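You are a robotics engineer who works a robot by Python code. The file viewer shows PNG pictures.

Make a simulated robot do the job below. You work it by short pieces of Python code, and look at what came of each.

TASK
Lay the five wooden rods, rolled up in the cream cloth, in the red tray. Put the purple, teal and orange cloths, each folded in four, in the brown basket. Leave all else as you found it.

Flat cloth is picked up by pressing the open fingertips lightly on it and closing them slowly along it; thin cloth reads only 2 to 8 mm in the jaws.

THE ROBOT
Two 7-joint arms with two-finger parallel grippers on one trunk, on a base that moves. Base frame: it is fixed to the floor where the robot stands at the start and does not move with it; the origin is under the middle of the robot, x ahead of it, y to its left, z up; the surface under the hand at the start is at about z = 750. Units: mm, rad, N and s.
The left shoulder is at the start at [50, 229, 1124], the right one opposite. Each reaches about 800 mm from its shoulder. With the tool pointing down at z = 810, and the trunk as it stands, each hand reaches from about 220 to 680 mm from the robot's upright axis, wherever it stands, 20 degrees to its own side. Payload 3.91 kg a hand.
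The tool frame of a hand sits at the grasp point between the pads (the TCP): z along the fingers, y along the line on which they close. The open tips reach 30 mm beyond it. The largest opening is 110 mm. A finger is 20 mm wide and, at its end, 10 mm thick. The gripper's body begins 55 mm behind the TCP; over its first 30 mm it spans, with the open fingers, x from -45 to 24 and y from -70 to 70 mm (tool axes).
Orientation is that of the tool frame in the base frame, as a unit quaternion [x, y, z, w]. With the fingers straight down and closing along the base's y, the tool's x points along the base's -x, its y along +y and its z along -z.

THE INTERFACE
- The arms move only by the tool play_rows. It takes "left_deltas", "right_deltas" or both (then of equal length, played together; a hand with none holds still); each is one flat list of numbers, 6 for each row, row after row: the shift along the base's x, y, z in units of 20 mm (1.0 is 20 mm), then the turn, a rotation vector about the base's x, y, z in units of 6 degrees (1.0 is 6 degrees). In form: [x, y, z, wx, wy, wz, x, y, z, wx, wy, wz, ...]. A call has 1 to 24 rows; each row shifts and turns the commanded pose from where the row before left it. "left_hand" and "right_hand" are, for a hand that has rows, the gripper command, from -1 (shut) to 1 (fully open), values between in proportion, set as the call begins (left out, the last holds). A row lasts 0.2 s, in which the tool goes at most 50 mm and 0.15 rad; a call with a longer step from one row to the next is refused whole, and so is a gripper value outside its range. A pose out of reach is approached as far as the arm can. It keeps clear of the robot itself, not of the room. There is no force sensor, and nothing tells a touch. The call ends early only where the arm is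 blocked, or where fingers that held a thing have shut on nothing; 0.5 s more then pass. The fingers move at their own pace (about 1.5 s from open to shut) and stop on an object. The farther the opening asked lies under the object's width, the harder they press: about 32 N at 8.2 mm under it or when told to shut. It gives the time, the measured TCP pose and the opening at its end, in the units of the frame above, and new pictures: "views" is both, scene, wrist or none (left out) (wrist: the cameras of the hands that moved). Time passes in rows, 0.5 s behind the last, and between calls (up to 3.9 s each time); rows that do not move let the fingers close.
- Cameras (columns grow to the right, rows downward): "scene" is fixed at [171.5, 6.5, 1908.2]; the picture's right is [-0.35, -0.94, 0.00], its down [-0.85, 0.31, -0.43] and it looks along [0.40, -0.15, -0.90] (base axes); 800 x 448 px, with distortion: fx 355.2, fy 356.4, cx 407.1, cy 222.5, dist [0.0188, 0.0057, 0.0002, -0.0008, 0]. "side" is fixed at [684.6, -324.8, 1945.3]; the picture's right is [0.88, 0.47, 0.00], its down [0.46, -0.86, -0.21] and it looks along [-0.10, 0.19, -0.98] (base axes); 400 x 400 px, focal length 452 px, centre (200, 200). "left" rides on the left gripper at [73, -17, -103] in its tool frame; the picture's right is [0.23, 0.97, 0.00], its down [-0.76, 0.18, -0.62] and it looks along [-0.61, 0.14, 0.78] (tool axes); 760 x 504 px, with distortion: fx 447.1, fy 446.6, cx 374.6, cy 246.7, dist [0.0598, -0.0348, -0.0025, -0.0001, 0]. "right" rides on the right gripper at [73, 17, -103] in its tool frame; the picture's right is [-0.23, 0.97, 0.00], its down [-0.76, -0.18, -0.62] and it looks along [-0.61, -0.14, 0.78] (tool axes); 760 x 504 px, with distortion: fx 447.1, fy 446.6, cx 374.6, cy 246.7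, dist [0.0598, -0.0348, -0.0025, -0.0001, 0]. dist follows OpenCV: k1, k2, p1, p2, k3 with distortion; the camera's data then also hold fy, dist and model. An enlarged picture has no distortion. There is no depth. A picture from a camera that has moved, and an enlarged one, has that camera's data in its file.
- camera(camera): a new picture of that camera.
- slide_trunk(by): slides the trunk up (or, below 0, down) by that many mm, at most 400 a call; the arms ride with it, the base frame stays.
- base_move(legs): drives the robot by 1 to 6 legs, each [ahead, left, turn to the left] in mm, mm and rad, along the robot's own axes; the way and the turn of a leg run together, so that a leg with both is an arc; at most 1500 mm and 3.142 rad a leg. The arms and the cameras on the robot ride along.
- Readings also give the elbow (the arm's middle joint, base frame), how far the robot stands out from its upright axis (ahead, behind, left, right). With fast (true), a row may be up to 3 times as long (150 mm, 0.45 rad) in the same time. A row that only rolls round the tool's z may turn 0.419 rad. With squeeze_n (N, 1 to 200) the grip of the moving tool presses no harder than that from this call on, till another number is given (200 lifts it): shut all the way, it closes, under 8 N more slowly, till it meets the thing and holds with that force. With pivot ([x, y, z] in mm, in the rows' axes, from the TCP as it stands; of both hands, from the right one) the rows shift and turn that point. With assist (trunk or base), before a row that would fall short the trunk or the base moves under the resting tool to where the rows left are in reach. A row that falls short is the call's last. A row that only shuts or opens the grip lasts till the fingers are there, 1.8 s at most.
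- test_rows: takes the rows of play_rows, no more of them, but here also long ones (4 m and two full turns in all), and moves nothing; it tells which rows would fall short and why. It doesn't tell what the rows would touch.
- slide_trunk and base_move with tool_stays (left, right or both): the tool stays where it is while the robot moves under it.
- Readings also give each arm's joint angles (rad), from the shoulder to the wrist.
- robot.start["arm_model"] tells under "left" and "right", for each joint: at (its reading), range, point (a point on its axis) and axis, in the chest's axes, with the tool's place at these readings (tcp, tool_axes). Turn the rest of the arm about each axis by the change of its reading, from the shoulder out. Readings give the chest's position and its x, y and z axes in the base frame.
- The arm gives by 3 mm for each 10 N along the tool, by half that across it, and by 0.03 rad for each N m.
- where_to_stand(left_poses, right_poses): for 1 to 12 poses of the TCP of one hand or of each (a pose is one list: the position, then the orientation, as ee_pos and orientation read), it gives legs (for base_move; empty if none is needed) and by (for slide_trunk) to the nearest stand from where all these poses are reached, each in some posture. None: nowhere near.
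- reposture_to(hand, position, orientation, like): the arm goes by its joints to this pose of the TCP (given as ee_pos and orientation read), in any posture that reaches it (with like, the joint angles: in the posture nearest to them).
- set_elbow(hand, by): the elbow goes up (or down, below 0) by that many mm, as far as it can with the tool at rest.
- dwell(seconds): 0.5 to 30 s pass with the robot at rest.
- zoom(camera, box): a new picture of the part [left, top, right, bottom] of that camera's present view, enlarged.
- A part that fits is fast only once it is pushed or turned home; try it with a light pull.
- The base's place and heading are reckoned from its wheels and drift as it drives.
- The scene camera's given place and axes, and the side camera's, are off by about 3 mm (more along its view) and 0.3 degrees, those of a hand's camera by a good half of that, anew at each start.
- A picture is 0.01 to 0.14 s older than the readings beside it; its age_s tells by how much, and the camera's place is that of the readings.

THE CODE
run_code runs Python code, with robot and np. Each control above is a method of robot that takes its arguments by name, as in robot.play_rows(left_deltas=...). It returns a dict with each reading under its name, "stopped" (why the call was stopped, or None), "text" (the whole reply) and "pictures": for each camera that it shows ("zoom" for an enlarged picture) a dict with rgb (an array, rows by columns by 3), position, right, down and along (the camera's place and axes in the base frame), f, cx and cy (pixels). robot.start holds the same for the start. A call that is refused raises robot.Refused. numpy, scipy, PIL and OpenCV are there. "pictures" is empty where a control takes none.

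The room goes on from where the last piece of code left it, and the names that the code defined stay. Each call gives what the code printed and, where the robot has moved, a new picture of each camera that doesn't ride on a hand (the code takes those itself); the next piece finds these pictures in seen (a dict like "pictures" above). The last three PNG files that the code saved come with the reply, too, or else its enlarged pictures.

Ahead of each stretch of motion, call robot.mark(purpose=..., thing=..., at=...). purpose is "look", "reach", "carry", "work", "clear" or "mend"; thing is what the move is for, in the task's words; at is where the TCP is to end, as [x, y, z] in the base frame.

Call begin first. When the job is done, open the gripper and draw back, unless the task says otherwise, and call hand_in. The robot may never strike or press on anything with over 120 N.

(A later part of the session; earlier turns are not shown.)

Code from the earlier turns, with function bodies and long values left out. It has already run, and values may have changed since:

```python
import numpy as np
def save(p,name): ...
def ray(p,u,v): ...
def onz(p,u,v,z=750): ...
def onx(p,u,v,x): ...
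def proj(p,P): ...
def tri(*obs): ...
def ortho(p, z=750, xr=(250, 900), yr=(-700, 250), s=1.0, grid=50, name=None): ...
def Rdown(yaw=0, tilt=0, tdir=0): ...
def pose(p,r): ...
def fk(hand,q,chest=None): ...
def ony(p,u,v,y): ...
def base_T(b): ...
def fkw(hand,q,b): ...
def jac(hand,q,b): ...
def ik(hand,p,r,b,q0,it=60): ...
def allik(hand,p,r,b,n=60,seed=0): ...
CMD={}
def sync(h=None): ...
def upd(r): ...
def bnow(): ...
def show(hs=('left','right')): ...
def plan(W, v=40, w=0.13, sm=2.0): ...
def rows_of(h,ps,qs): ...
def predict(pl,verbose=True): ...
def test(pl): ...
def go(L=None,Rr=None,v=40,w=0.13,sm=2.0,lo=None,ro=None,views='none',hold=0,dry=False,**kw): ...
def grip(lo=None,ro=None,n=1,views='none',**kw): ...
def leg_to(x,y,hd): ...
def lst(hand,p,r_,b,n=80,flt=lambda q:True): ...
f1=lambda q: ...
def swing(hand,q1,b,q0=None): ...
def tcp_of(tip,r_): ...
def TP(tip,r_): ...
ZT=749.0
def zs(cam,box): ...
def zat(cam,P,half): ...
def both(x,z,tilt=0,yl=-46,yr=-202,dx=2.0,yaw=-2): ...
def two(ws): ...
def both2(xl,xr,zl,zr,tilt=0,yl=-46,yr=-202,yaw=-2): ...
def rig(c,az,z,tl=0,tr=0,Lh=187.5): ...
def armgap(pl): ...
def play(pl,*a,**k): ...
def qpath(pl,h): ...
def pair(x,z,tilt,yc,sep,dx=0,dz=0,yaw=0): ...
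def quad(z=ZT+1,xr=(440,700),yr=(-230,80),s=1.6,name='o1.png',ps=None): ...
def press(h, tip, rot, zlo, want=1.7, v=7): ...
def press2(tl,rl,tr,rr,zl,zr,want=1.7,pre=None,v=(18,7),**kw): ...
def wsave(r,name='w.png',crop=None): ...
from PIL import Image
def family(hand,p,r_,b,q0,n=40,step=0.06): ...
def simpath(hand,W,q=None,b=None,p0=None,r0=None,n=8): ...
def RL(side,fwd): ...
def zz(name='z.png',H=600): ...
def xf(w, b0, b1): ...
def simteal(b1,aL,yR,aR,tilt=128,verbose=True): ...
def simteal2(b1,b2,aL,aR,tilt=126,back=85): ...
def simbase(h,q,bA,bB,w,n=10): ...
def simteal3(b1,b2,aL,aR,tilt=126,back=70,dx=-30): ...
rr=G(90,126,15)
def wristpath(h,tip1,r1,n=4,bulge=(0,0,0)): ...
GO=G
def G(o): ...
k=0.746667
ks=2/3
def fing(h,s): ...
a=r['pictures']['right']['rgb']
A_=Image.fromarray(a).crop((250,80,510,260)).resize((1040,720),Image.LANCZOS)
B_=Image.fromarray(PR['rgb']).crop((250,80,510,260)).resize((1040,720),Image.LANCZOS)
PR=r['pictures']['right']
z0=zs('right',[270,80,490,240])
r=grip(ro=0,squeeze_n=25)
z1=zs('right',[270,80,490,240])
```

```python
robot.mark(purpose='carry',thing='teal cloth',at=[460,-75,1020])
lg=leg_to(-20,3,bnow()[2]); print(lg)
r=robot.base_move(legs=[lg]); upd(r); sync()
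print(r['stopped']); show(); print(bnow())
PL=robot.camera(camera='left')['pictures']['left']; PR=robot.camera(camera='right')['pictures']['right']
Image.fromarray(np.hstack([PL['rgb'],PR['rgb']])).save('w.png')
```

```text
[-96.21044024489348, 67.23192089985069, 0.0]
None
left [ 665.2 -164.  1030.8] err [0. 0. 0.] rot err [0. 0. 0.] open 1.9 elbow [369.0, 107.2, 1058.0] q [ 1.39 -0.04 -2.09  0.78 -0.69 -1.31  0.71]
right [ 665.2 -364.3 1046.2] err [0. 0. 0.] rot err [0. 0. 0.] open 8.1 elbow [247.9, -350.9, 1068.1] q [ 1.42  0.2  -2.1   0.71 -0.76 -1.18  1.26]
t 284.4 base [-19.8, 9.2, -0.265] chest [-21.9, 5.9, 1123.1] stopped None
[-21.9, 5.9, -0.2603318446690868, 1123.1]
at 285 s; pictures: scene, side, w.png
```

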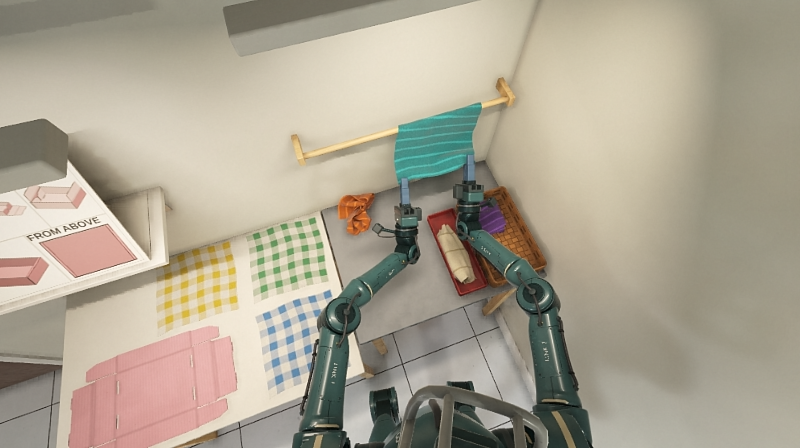

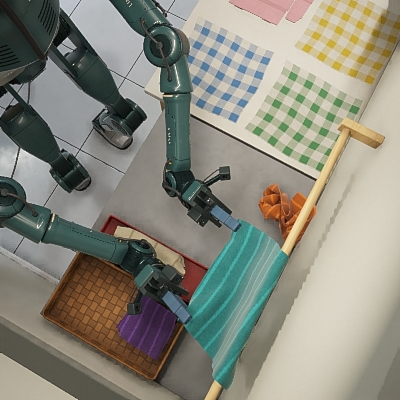

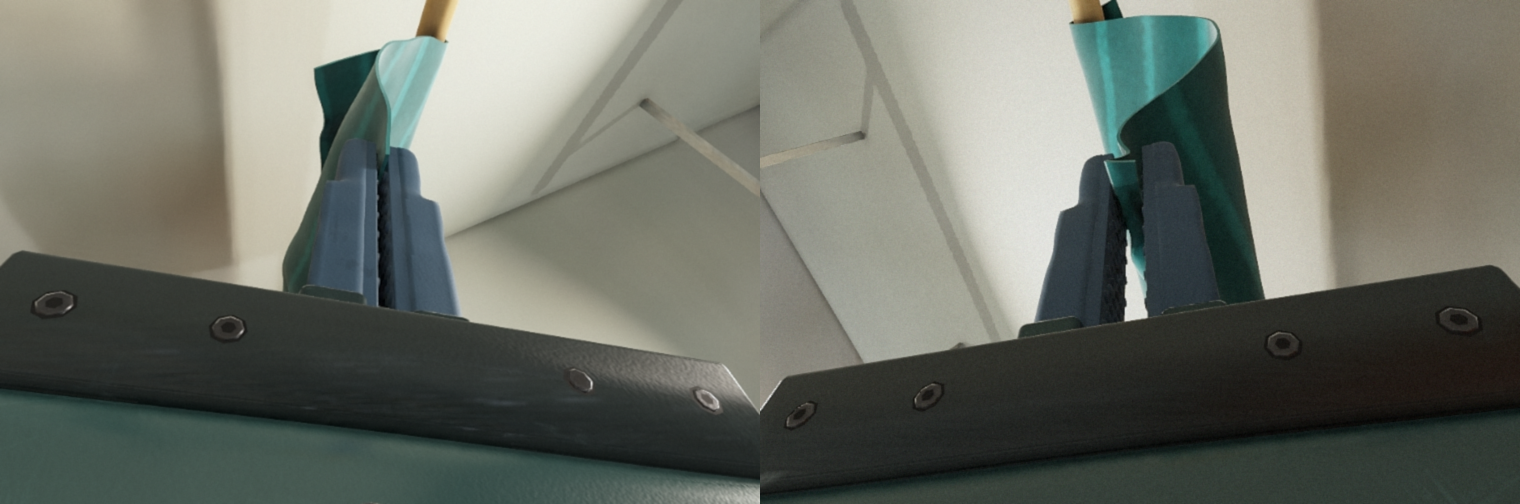

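```python
def pair2(x,z,tilt,yc,sep=210,dz=0,dx=0,aL=14,aR=15,dy=0):
    return TP([x+dx,yc+sep/2,z+dz],GO(-90,tilt,aL)),TP([x-dx,yc-sep/2,z-dz],GO(90,tilt,aR))
ws=[pair2(630,1068,95,-235,204,2),pair2(565,1060,62,-160,208,6),pair2(510,1027,44,-95,210,8),pair2(462,ZT+244,40,-73,210,8)]
pl=go(**two(ws),v=[30,30,28,18],w=0.12,sm=2.5,dry=True); print(armgap(pl))
r=play(pl,None,None,'wrist',guard=-480)
show()
PL=r['pictures']['left']; PR=r['pictures']['right']
Image.fromarray(np.hstack([PL['rgb'],PR['rgb']])).save('w.png')
Zt=zat('scene',(470,-75,870),60); Zs=zat('side',(470,-75,870),90); zz()
```

```text
pred left rows 19 q [ 1.71  0.9  -1.56  2.34  1.01 -1.43  0.08] elbow [ 343.  385. 1153.] min y 114.0 max err 0.0
pred right rows 19 q [ 2.07  0.31 -2.02  1.95  1.17 -1.28 -0.  ] elbow [ 206. -373. 1260.] min y -440.0 max err 0.0
test: every row is in reach
[189. 190. 191. 192. 193. 194. 195. 196. 196. 197. 197. 197. 198. 198. 198. 198. 198. 197. 197.]
left [ 443.2   39.5 1023.1] err [-0.1  0.2 -0.2] rot err [ 0.   0.2 -0.3] open 1.9 elbow [343.2, 385.9, 1153.0] q [ 1.71  0.91 -1.56  2.34  1.01 -1.43  0.07]
right [ 442.9 -169.9 1006.9] err [-0.5  0.3 -0.3] rot err [-0.1 -0.1  0.3] open 2.4 elbow [206.2, -373.0, 1260.0] q [ 2.07  0.31 -2.02  1.96  1.16 -1.28 -0.  ]
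t 289.0 base [-20.1, 9.5, -0.265] chest [-22.2, 5.9, 1123.8] stopped None
scales [0.7466666666666667, 0.6666666666666666] split at 1071
at 290 s; pictures: scene, side, w.png, z.png
```

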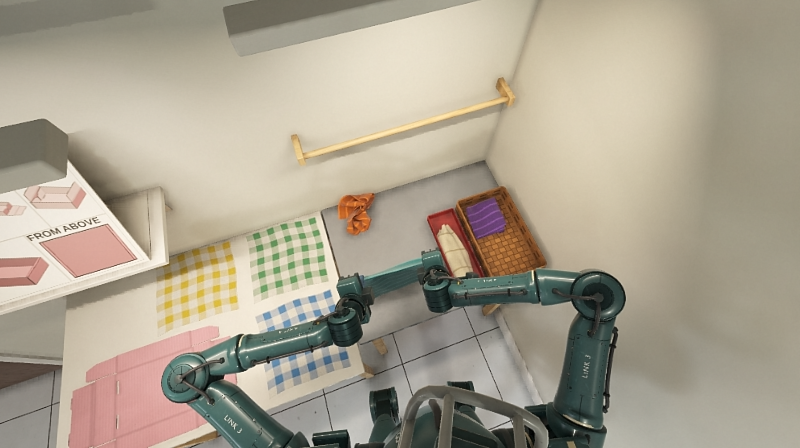

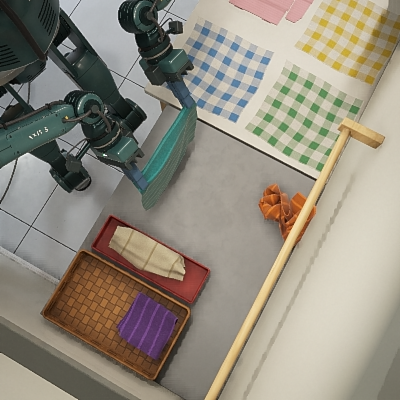

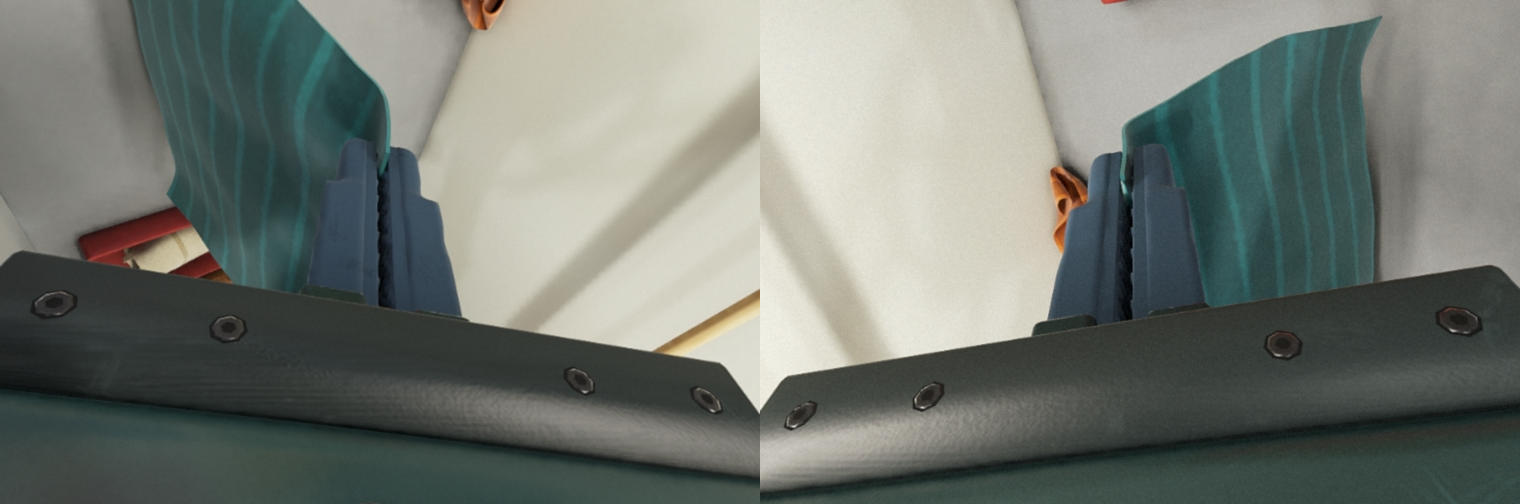

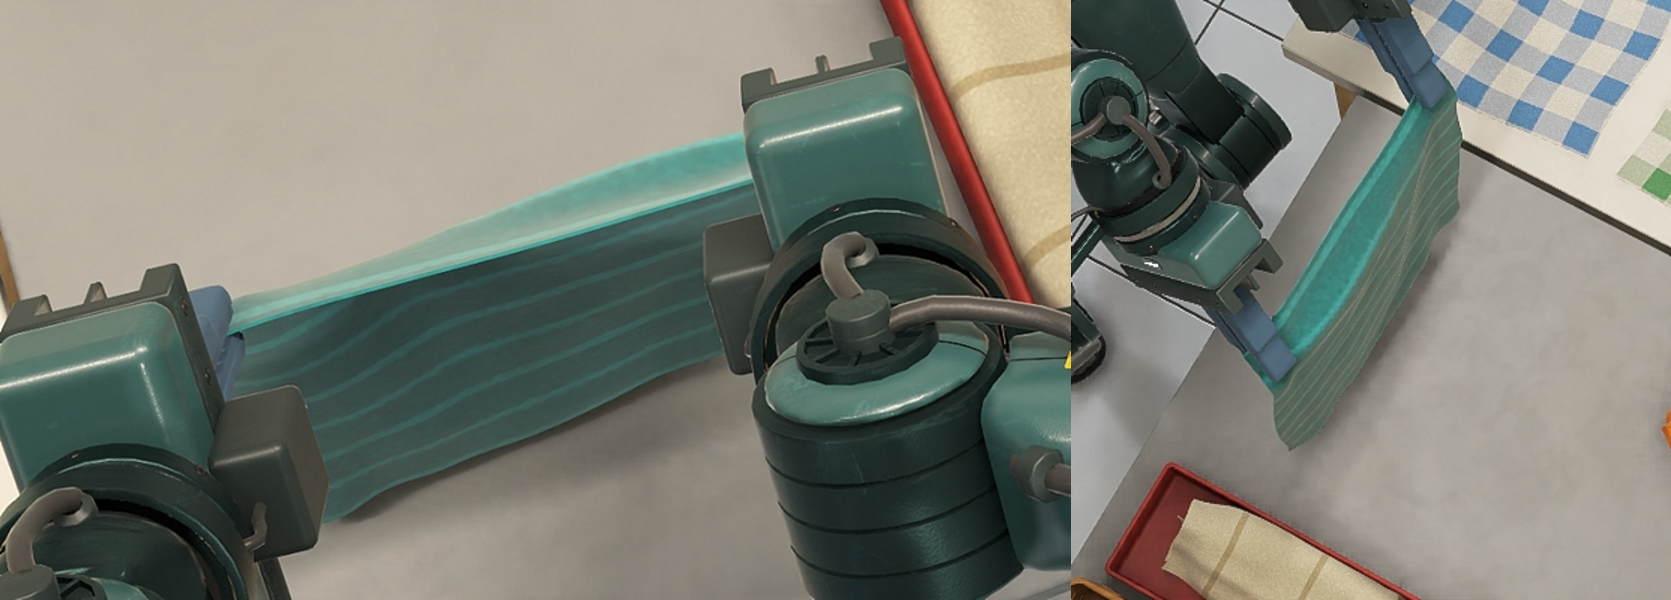

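```python
PL=robot.camera(camera='left')['pictures']['left']; PR=robot.camera(camera='right')['pictures']['right']
Image.fromarray(np.hstack([PL['rgb'],PR['rgb']])).save('w.png')
print('BR',tri((PR,622,16),(PL,167,194)),tri((PR,622,16),(Zs,(1290-1071)*ks,449*ks)))
print('BL',tri((Zt,330*k,521*k),(Zs,(1459-1071)*ks,210*ks)))
z1=zs('right',[310,100,450,240]); z2=zs('left',[310,90,450,230])
Image.fromarray(np.hstack([z2['rgb'],z1['rgb']])).save('z.png')
```

```text
BR (array([ 452.6, -201.1,  773.7]), [1.4, 1.4]) (array([ 453.3, -196.5,  778.7]), [5.0, 5.0])
BL (array([463.2,  30.8, 771.1]), [21.8, 21.8])
at 291 s; pictures: w.png, z.png
```

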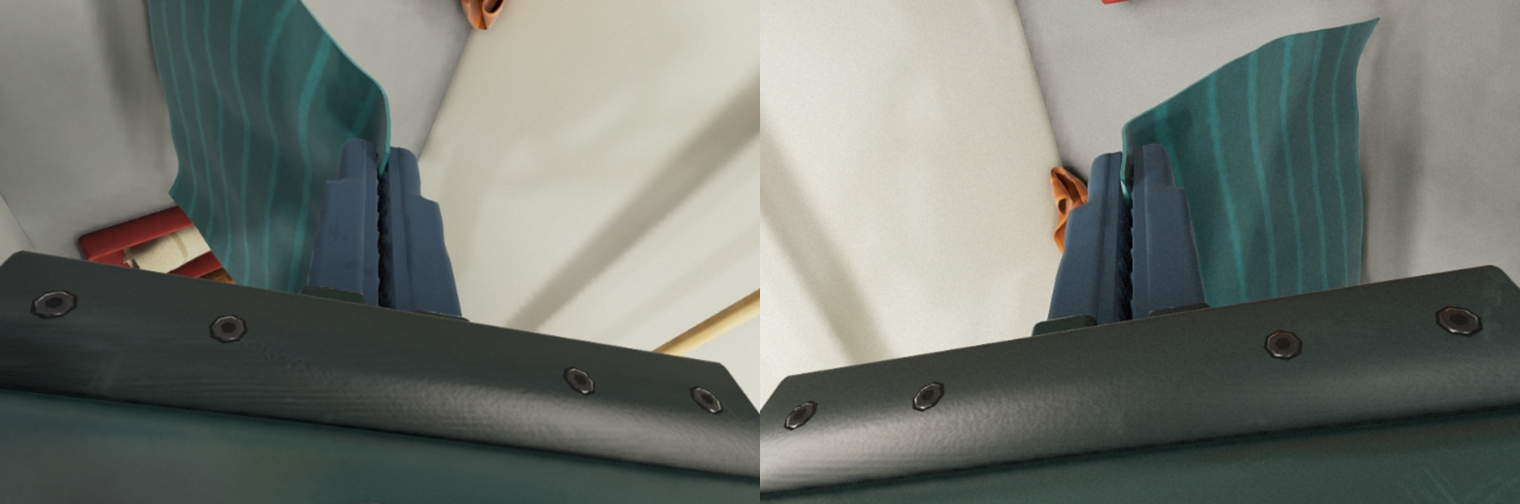

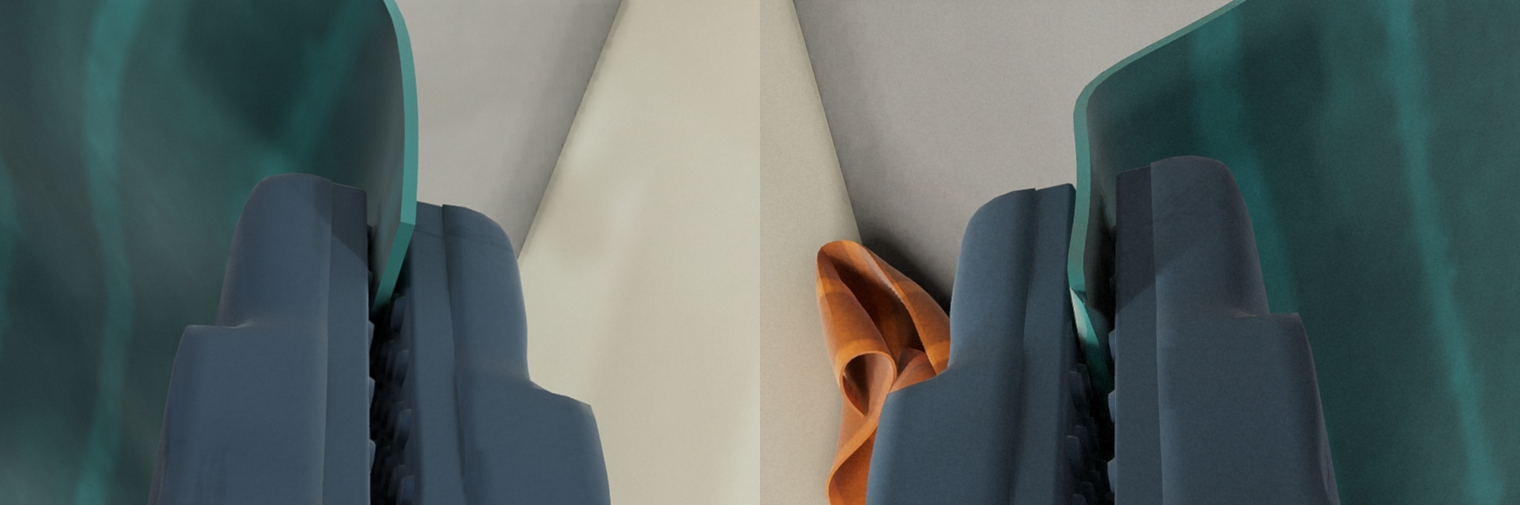

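```python
robot.mark(purpose='work',thing='teal cloth (first fold)',at=[602,-73,873])
ws=[pair2(466,ZT+221,39,-73,210,8),pair2(507,ZT+190,34,-73,210,8),pair2(571,ZT+141,28,-73,210,7,-1),pair2(615,ZT+98,24,-73,210,7,-2)]
pl=go(**two(ws),v=[14,20,22,18],w=0.12,sm=2.0,dry=True); print(armgap(pl))
r=play(pl,None,None,'wrist',guard=-480)
show()
PL=r['pictures']['left']; PR=r['pictures']['right']
Image.fromarray(np.hstack([PL['rgb'],PR['rgb']])).save('w.png')
Zt=zat('scene',(520,-75,750),60); Zs=zat('side',(520,-75,750),70)
quad(z=750,xr=(410,670),yr=(-230,80))
```

```text
pred left rows 14 q [ 1.46  0.73 -1.65  1.54  1.21 -1.01 -0.44] elbow [ 369.  337. 1096.] min y 337.0 max err 0.0
pred right rows 14 q [ 1.58 -0.11 -2.04  0.77  1.43 -1.1  -0.76] elbow [ 276. -258. 1119.] min y -373.0 max err 0.0
test: every row is in reach
[197. 197. 197. 197. 197. 197. 197. 197. 197. 197. 197. 197. 197. 197.]
left [600.6  39.6 880.9] err [-0.6  0.3  0.3] rot err [ 0.   0.  -0.3] open 1.9 elbow [368.9, 337.8, 1094.1] q [ 1.46  0.73 -1.64  1.54  1.21 -1.02 -0.45]
right [ 604.6 -169.5  866.3] err [-0.6  0.7 -0.2] rot err [-0.1 -0.3  0.1] open 2.4 elbow [275.9, -258.9, 1119.1] q [ 1.59 -0.1  -2.04  0.78  1.42 -1.1  -0.75]
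t 294.3 base [-20.1, 9.5, -0.265] chest [-22.1, 6.0, 1123.0] stopped None
at 295 s; pictures: scene, side, w.png, o1.png
```

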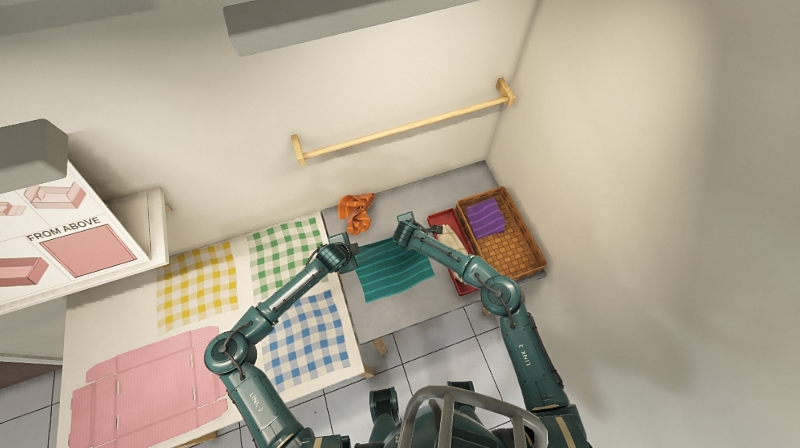

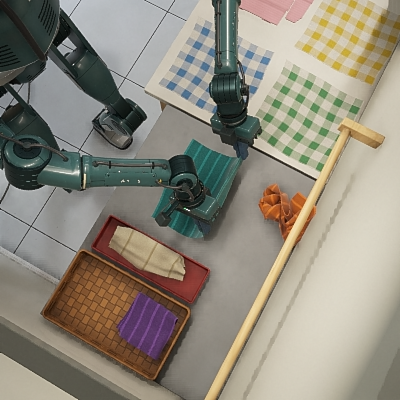

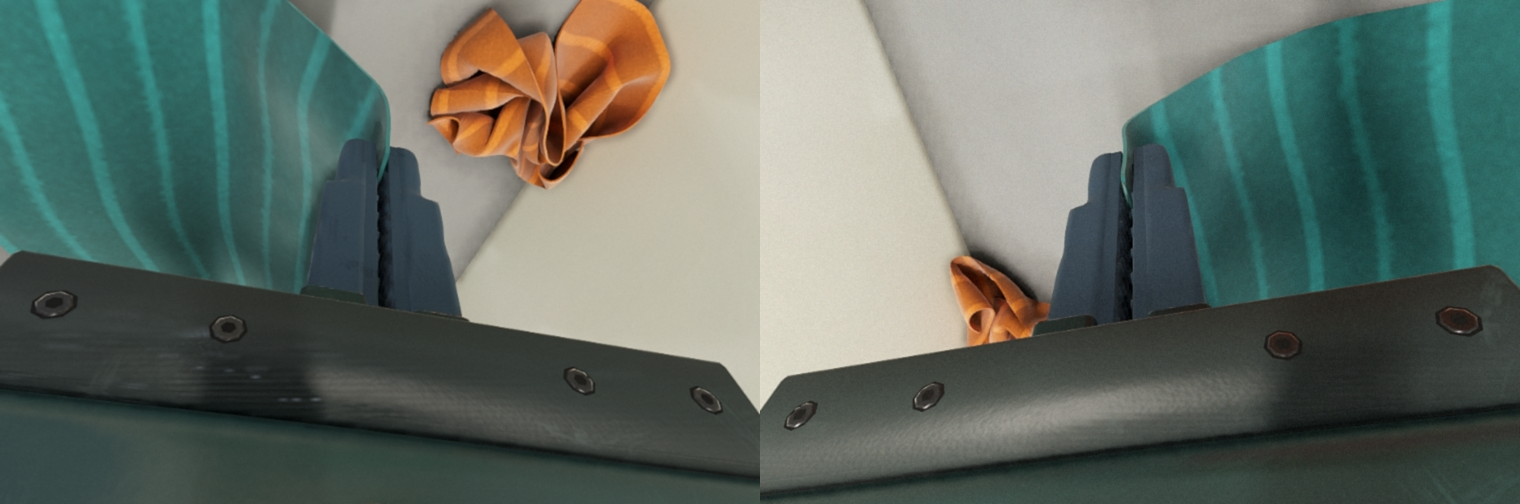

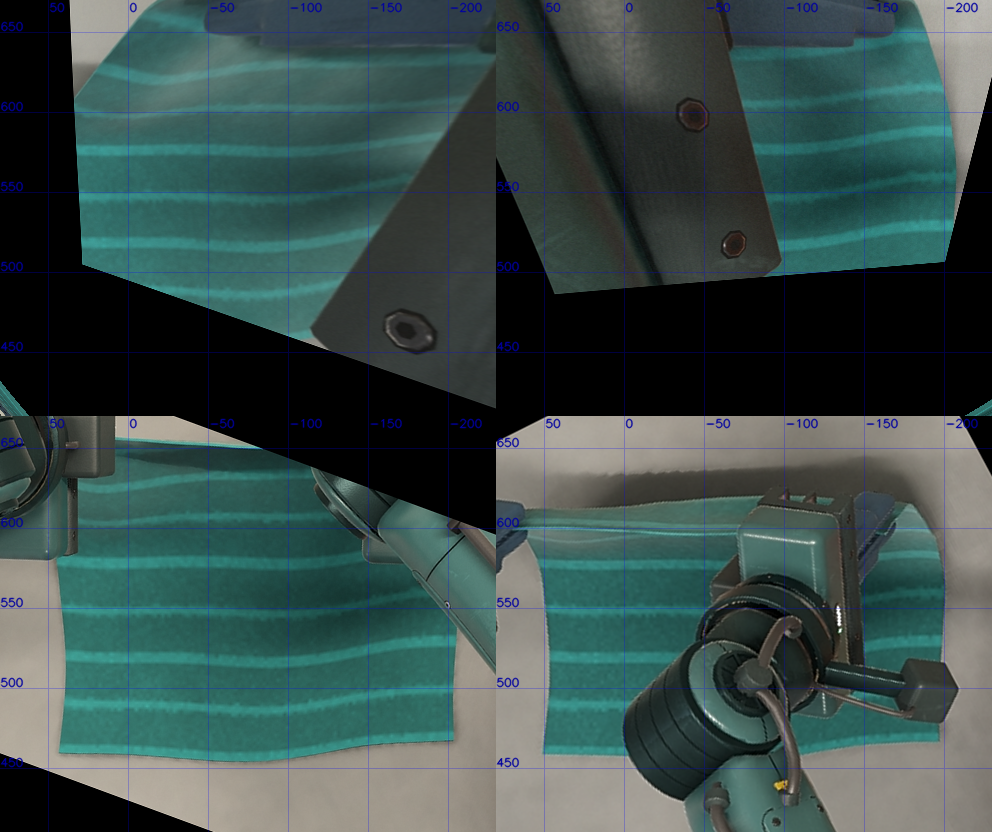

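```python
ws=[pair2(585,ZT+95,25,-77,212,8,-3),pair2(542,ZT+82,28,-81,214,7,-7),pair2(507,ZT+54,32,-84,215,4,-10),pair2(488,ZT+24,36,-85.5,215,1,-12),pair2(479,ZT+12,38,-85.5,215,0,-12)]
pl=go(**two(ws),v=[18,20,18,14,8],w=0.12,sm=2.0,dry=True); print(armgap(pl))
r=play(pl,None,None,'wrist',guard=-480)
show()
PL=r['pictures']['left']; PR=r['pictures']['right']
Image.fromarray(np.hstack([PL['rgb'],PR['rgb']])).save('w.png')
Zt=zat('scene',(520,-75,750),60); Zs=zat('side',(520,-75,750),70)
quad(z=750,xr=(410,670),yr=(-230,80))
```

```text
pred left rows 15 q [ 1.16  0.79 -1.81  2.07  0.31 -1.15  0.27] elbow [ 343.  359. 1027.] min y 339.0 max err 0.0
pred right rows 15 q [ 1.61  0.17 -2.27  1.63  0.74 -1.08  0.19] elbow [ 256. -342. 1121.] min y -342.0 max err 0.0
test: every row is in reach
[197. 197. 198. 198. 199. 200. 200. 201. 201. 201. 202. 202. 202. 202. 202.]
left [449.   28.9 784.4] err [-0.1 -0.4  0.5] rot err [ 0.   0.1 -0.1] open 1.9 elbow [344.2, 359.0, 1028.9] q [ 1.18  0.79 -1.82  2.07  0.32 -1.15  0.28]
right [ 473.1 -184.6  784.1] err [-0.1  0.6  0.3] rot err [0.  0.2 0.1] open 2.4 elbow [253.0, -349.1, 1111.1] q [ 1.58  0.19 -2.22  1.63  0.73 -1.11  0.15]
t 297.8 base [-20.1, 9.5, -0.265] chest [-22.2, 6.1, 1121.7] stopped None
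at 298 s; pictures: scene, side, w.png, o1.png
```

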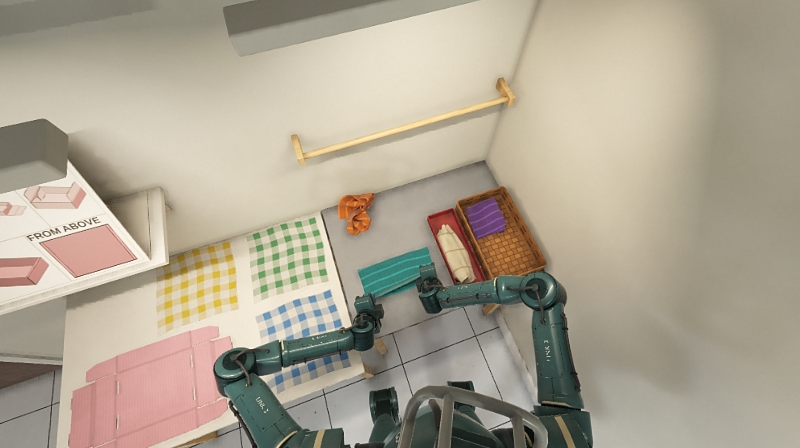

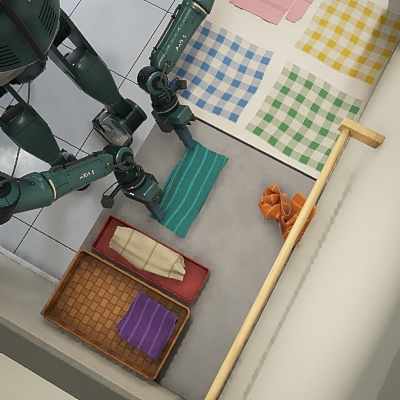

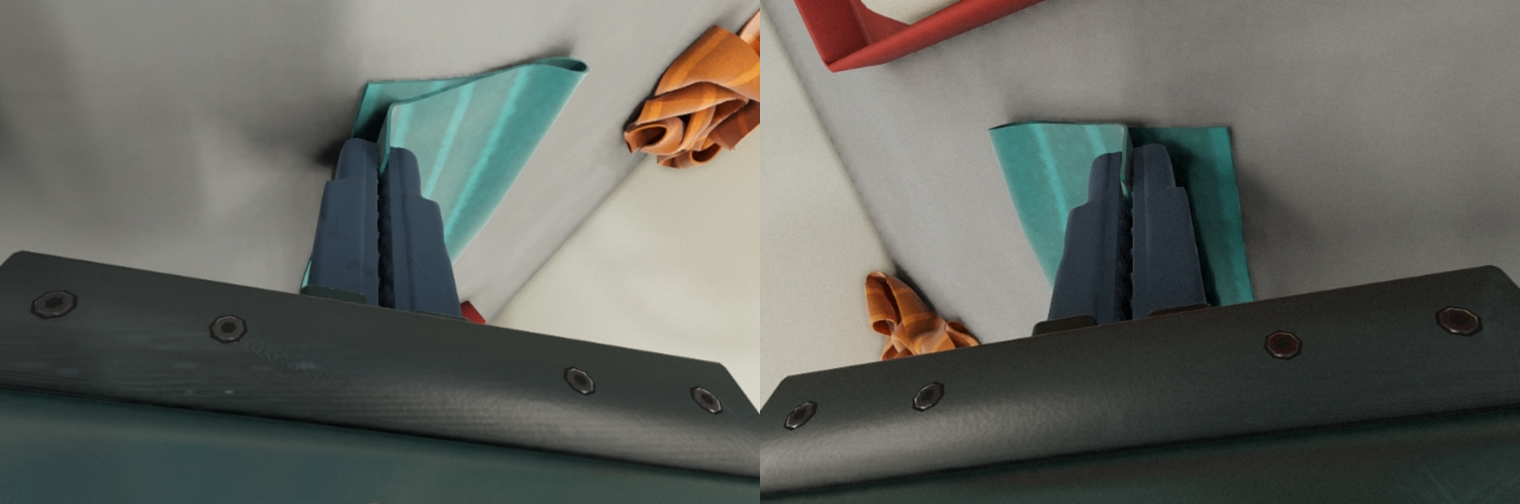

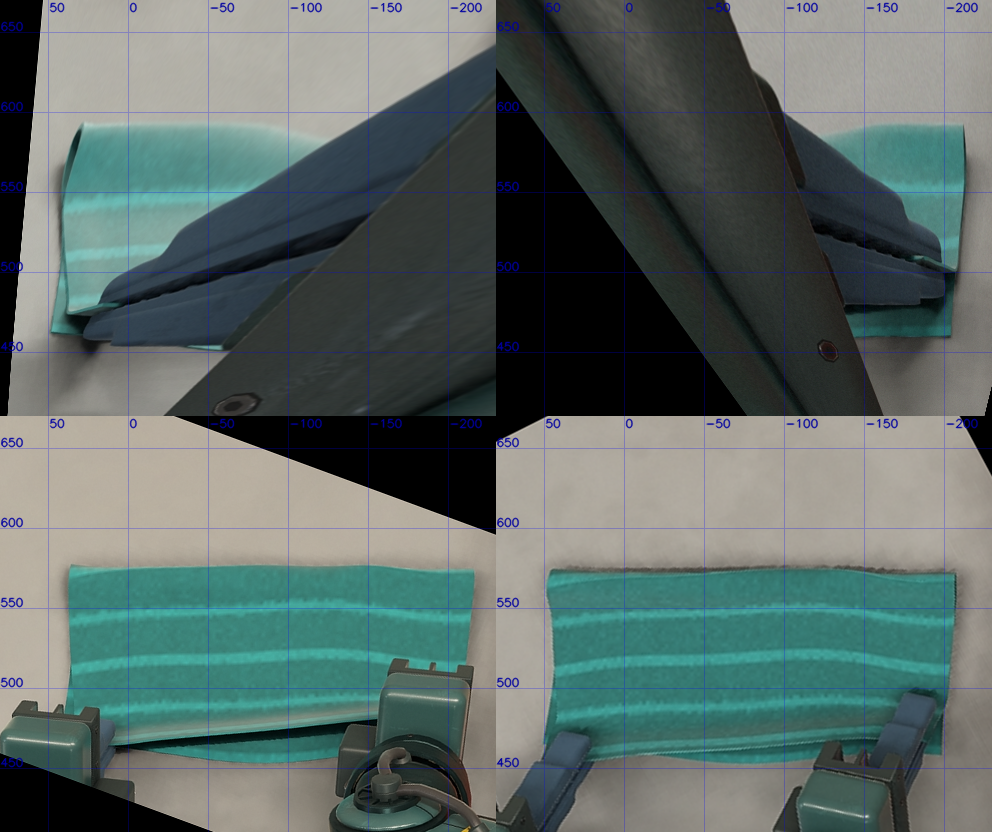

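```python
robot.mark(purpose='clear',thing='teal cloth',at=[435,-70,820])
grip(lo=16,ro=16,squeeze_n=200)
def backw(h,d,up=0):
    p,r_=CMD[h]; return (p-r_.apply([0,0,d])+[0,0,up],r_)
r=go(L=[backw('left',24),backw('left',42,4)],Rr=[backw('right',32),backw('right',46,4)],v=[12,16],sm=1.5,views='wrist')
PL=r['pictures']['left']; PR=r['pictures']['right']
Image.fromarray(np.hstack([PL['rgb'],PR['rgb']])).save('w.png')
Zt=zat('scene',(520,-75,750),60); Zs=zat('side',(520,-75,750),70)
quad(z=751,xr=(410,670),yr=(-230,80))
show()
```

```text
left [424.1  40.1 820.2] err [0.1 0.7 0.1] rot err [ 0.   0.2 -0. ] open 15.9 elbow [337.9, 376.1, 1041.9] q [ 1.22  0.86 -1.8   2.24  0.36 -1.25  0.27]
right [ 445.7 -173.2  823.1] err [-0.1  0.1  0.3] rot err [-0.1 -0.2  0. ] open 16.3 elbow [249.0, -358.1, 1136.1] q [ 1.66  0.22 -2.18  1.8   0.76 -1.22  0.19]
t 300.2 base [-20.1, 9.5, -0.265] chest [-22.2, 6.1, 1121.7] stopped None
at 300 s; pictures: scene, side, w.png, o1.png
```

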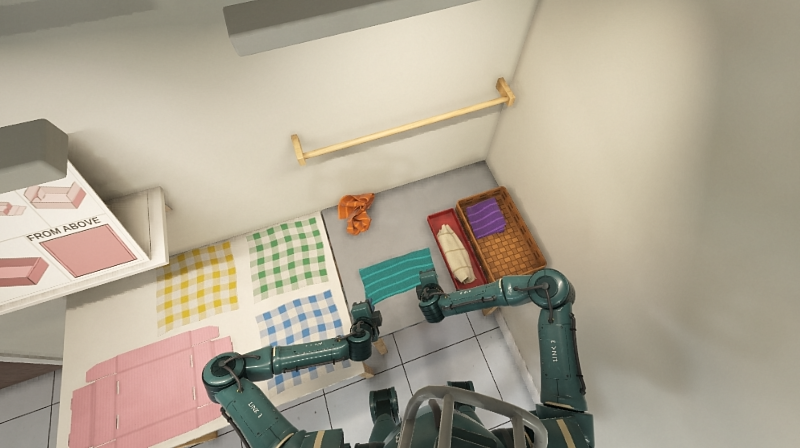

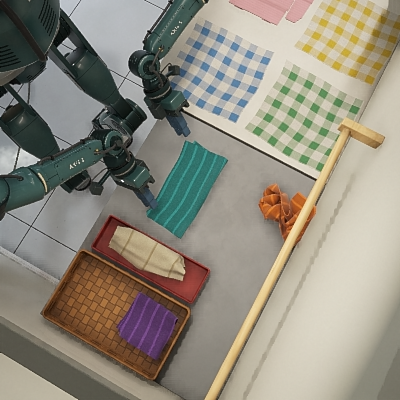

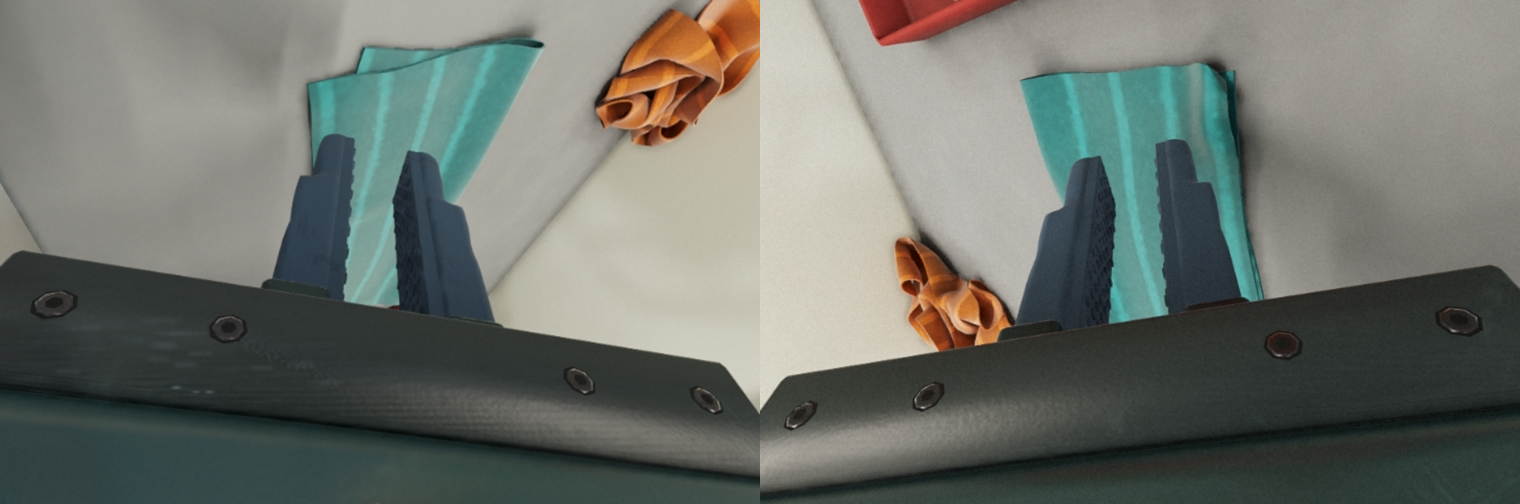

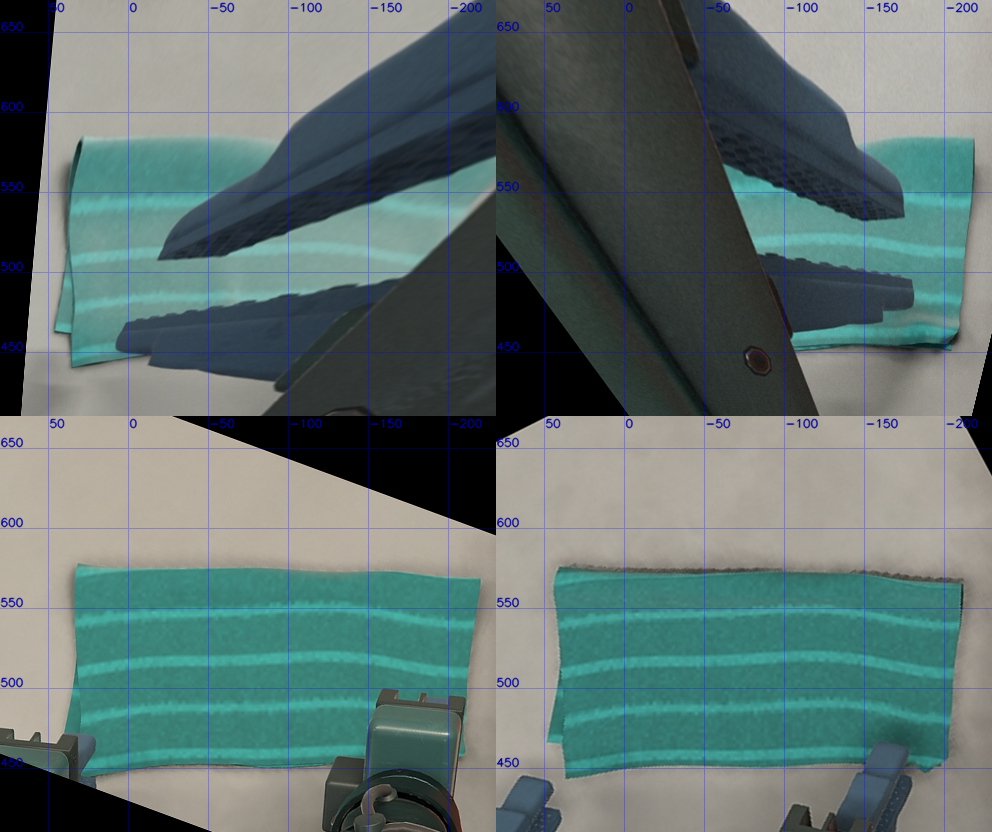

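```python
Zo=zat('scene',(765,-30,770),24); Zos=zat('side',(765,-30,770),34)
Image.fromarray(Zo['rgb']).resize((1600,896),Image.LANCZOS).save('z1.png')
Image.fromarray(Zos['rgb']).resize((900,900),Image.LANCZOS).save('z2.png')
zl=zs('left',[580,0,760,160]); zr=zs('right',[110,220,290,360])
Image.fromarray(np.hstack([zl['rgb'],zr['rgb']])).save('z3.png')
```

```text
at 300 s; pictures: z1.png, z2.png, z3.png
```

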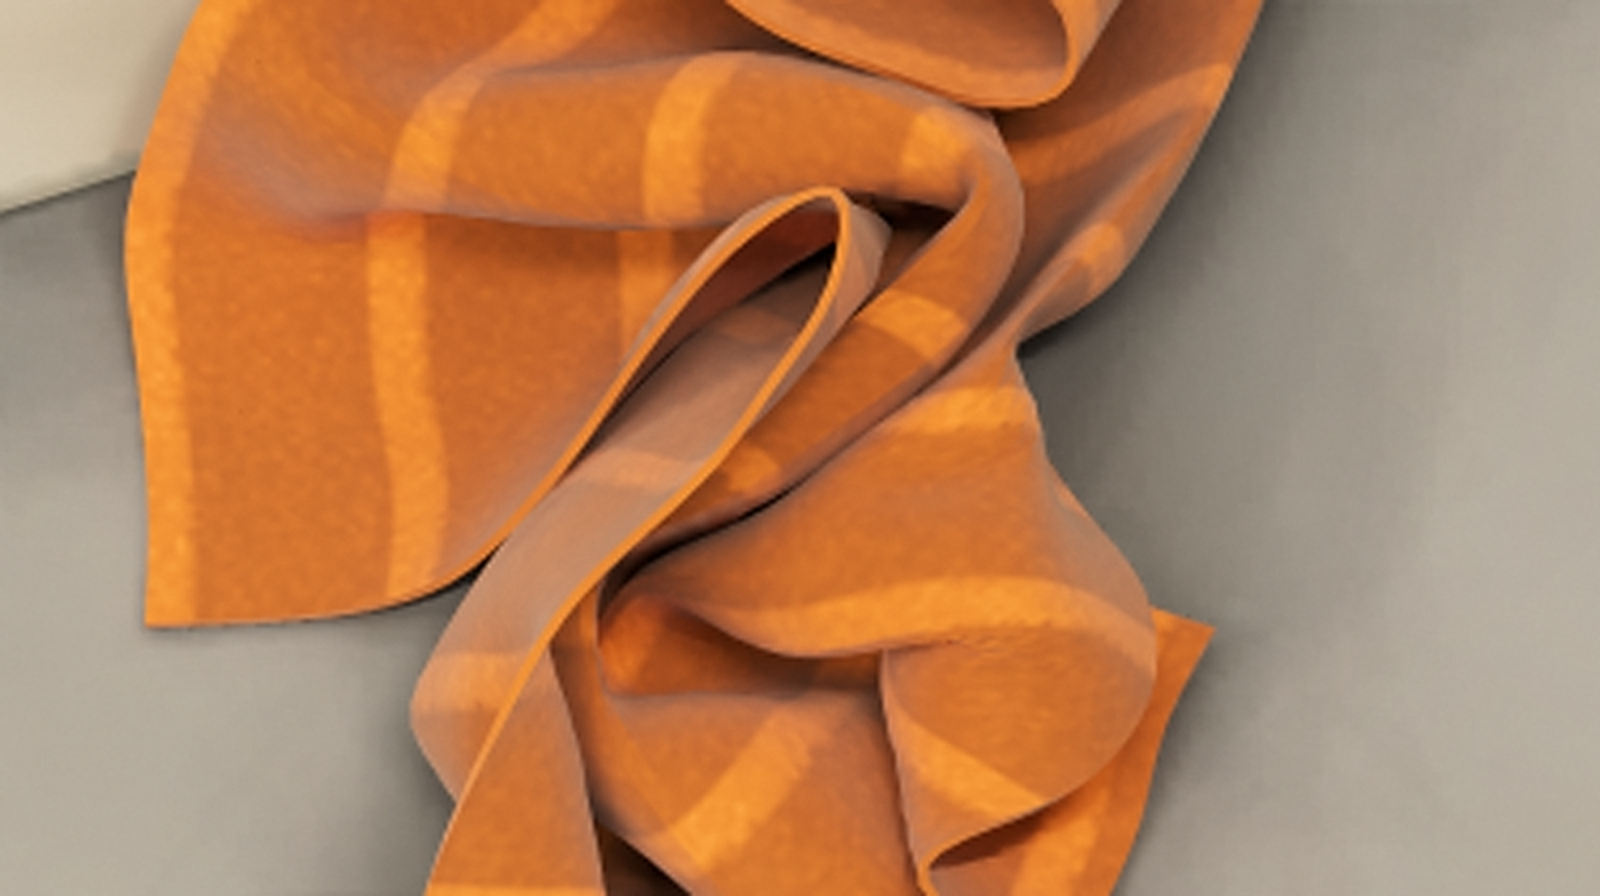

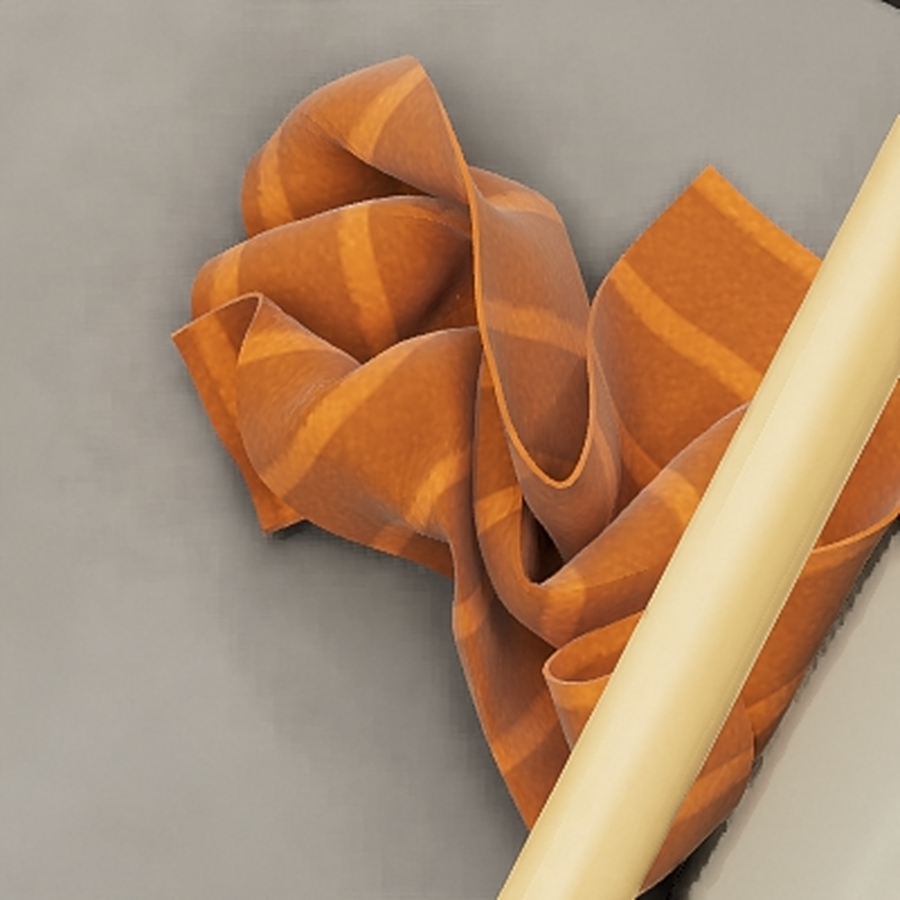

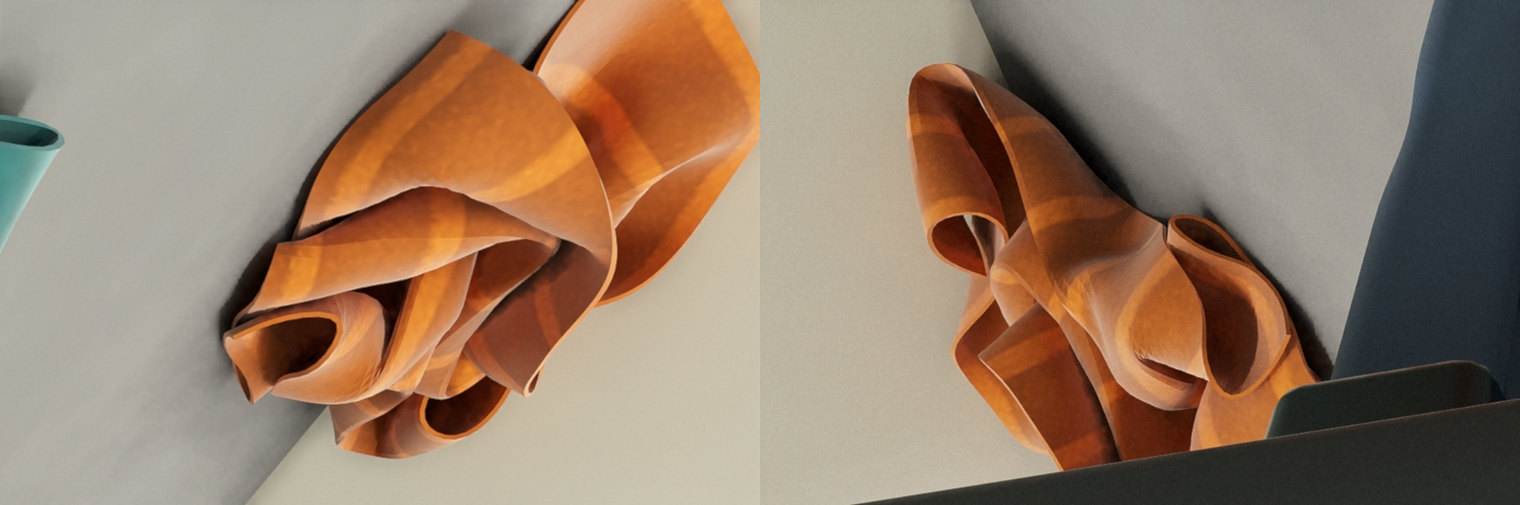

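```python
Zo=zat('scene',(765,-28,770),42); Zn=zat('scene',(718,-15,765),18)
Image.fromarray(Zo['rgb']).crop((180,0,640,448)).resize((1150,1120),Image.LANCZOS).save('z1.png')
Image.fromarray(Zn['rgb']).resize((1600,896),Image.LANCZOS).save('z2.png')
Zos2=zat('side',(715,-15,765),18)
Image.fromarray(Zos2['rgb']).resize((900,900),Image.LANCZOS).save('z3.png')
```

```text
at 300 s; pictures: z1.png, z2.png, z3.png
```

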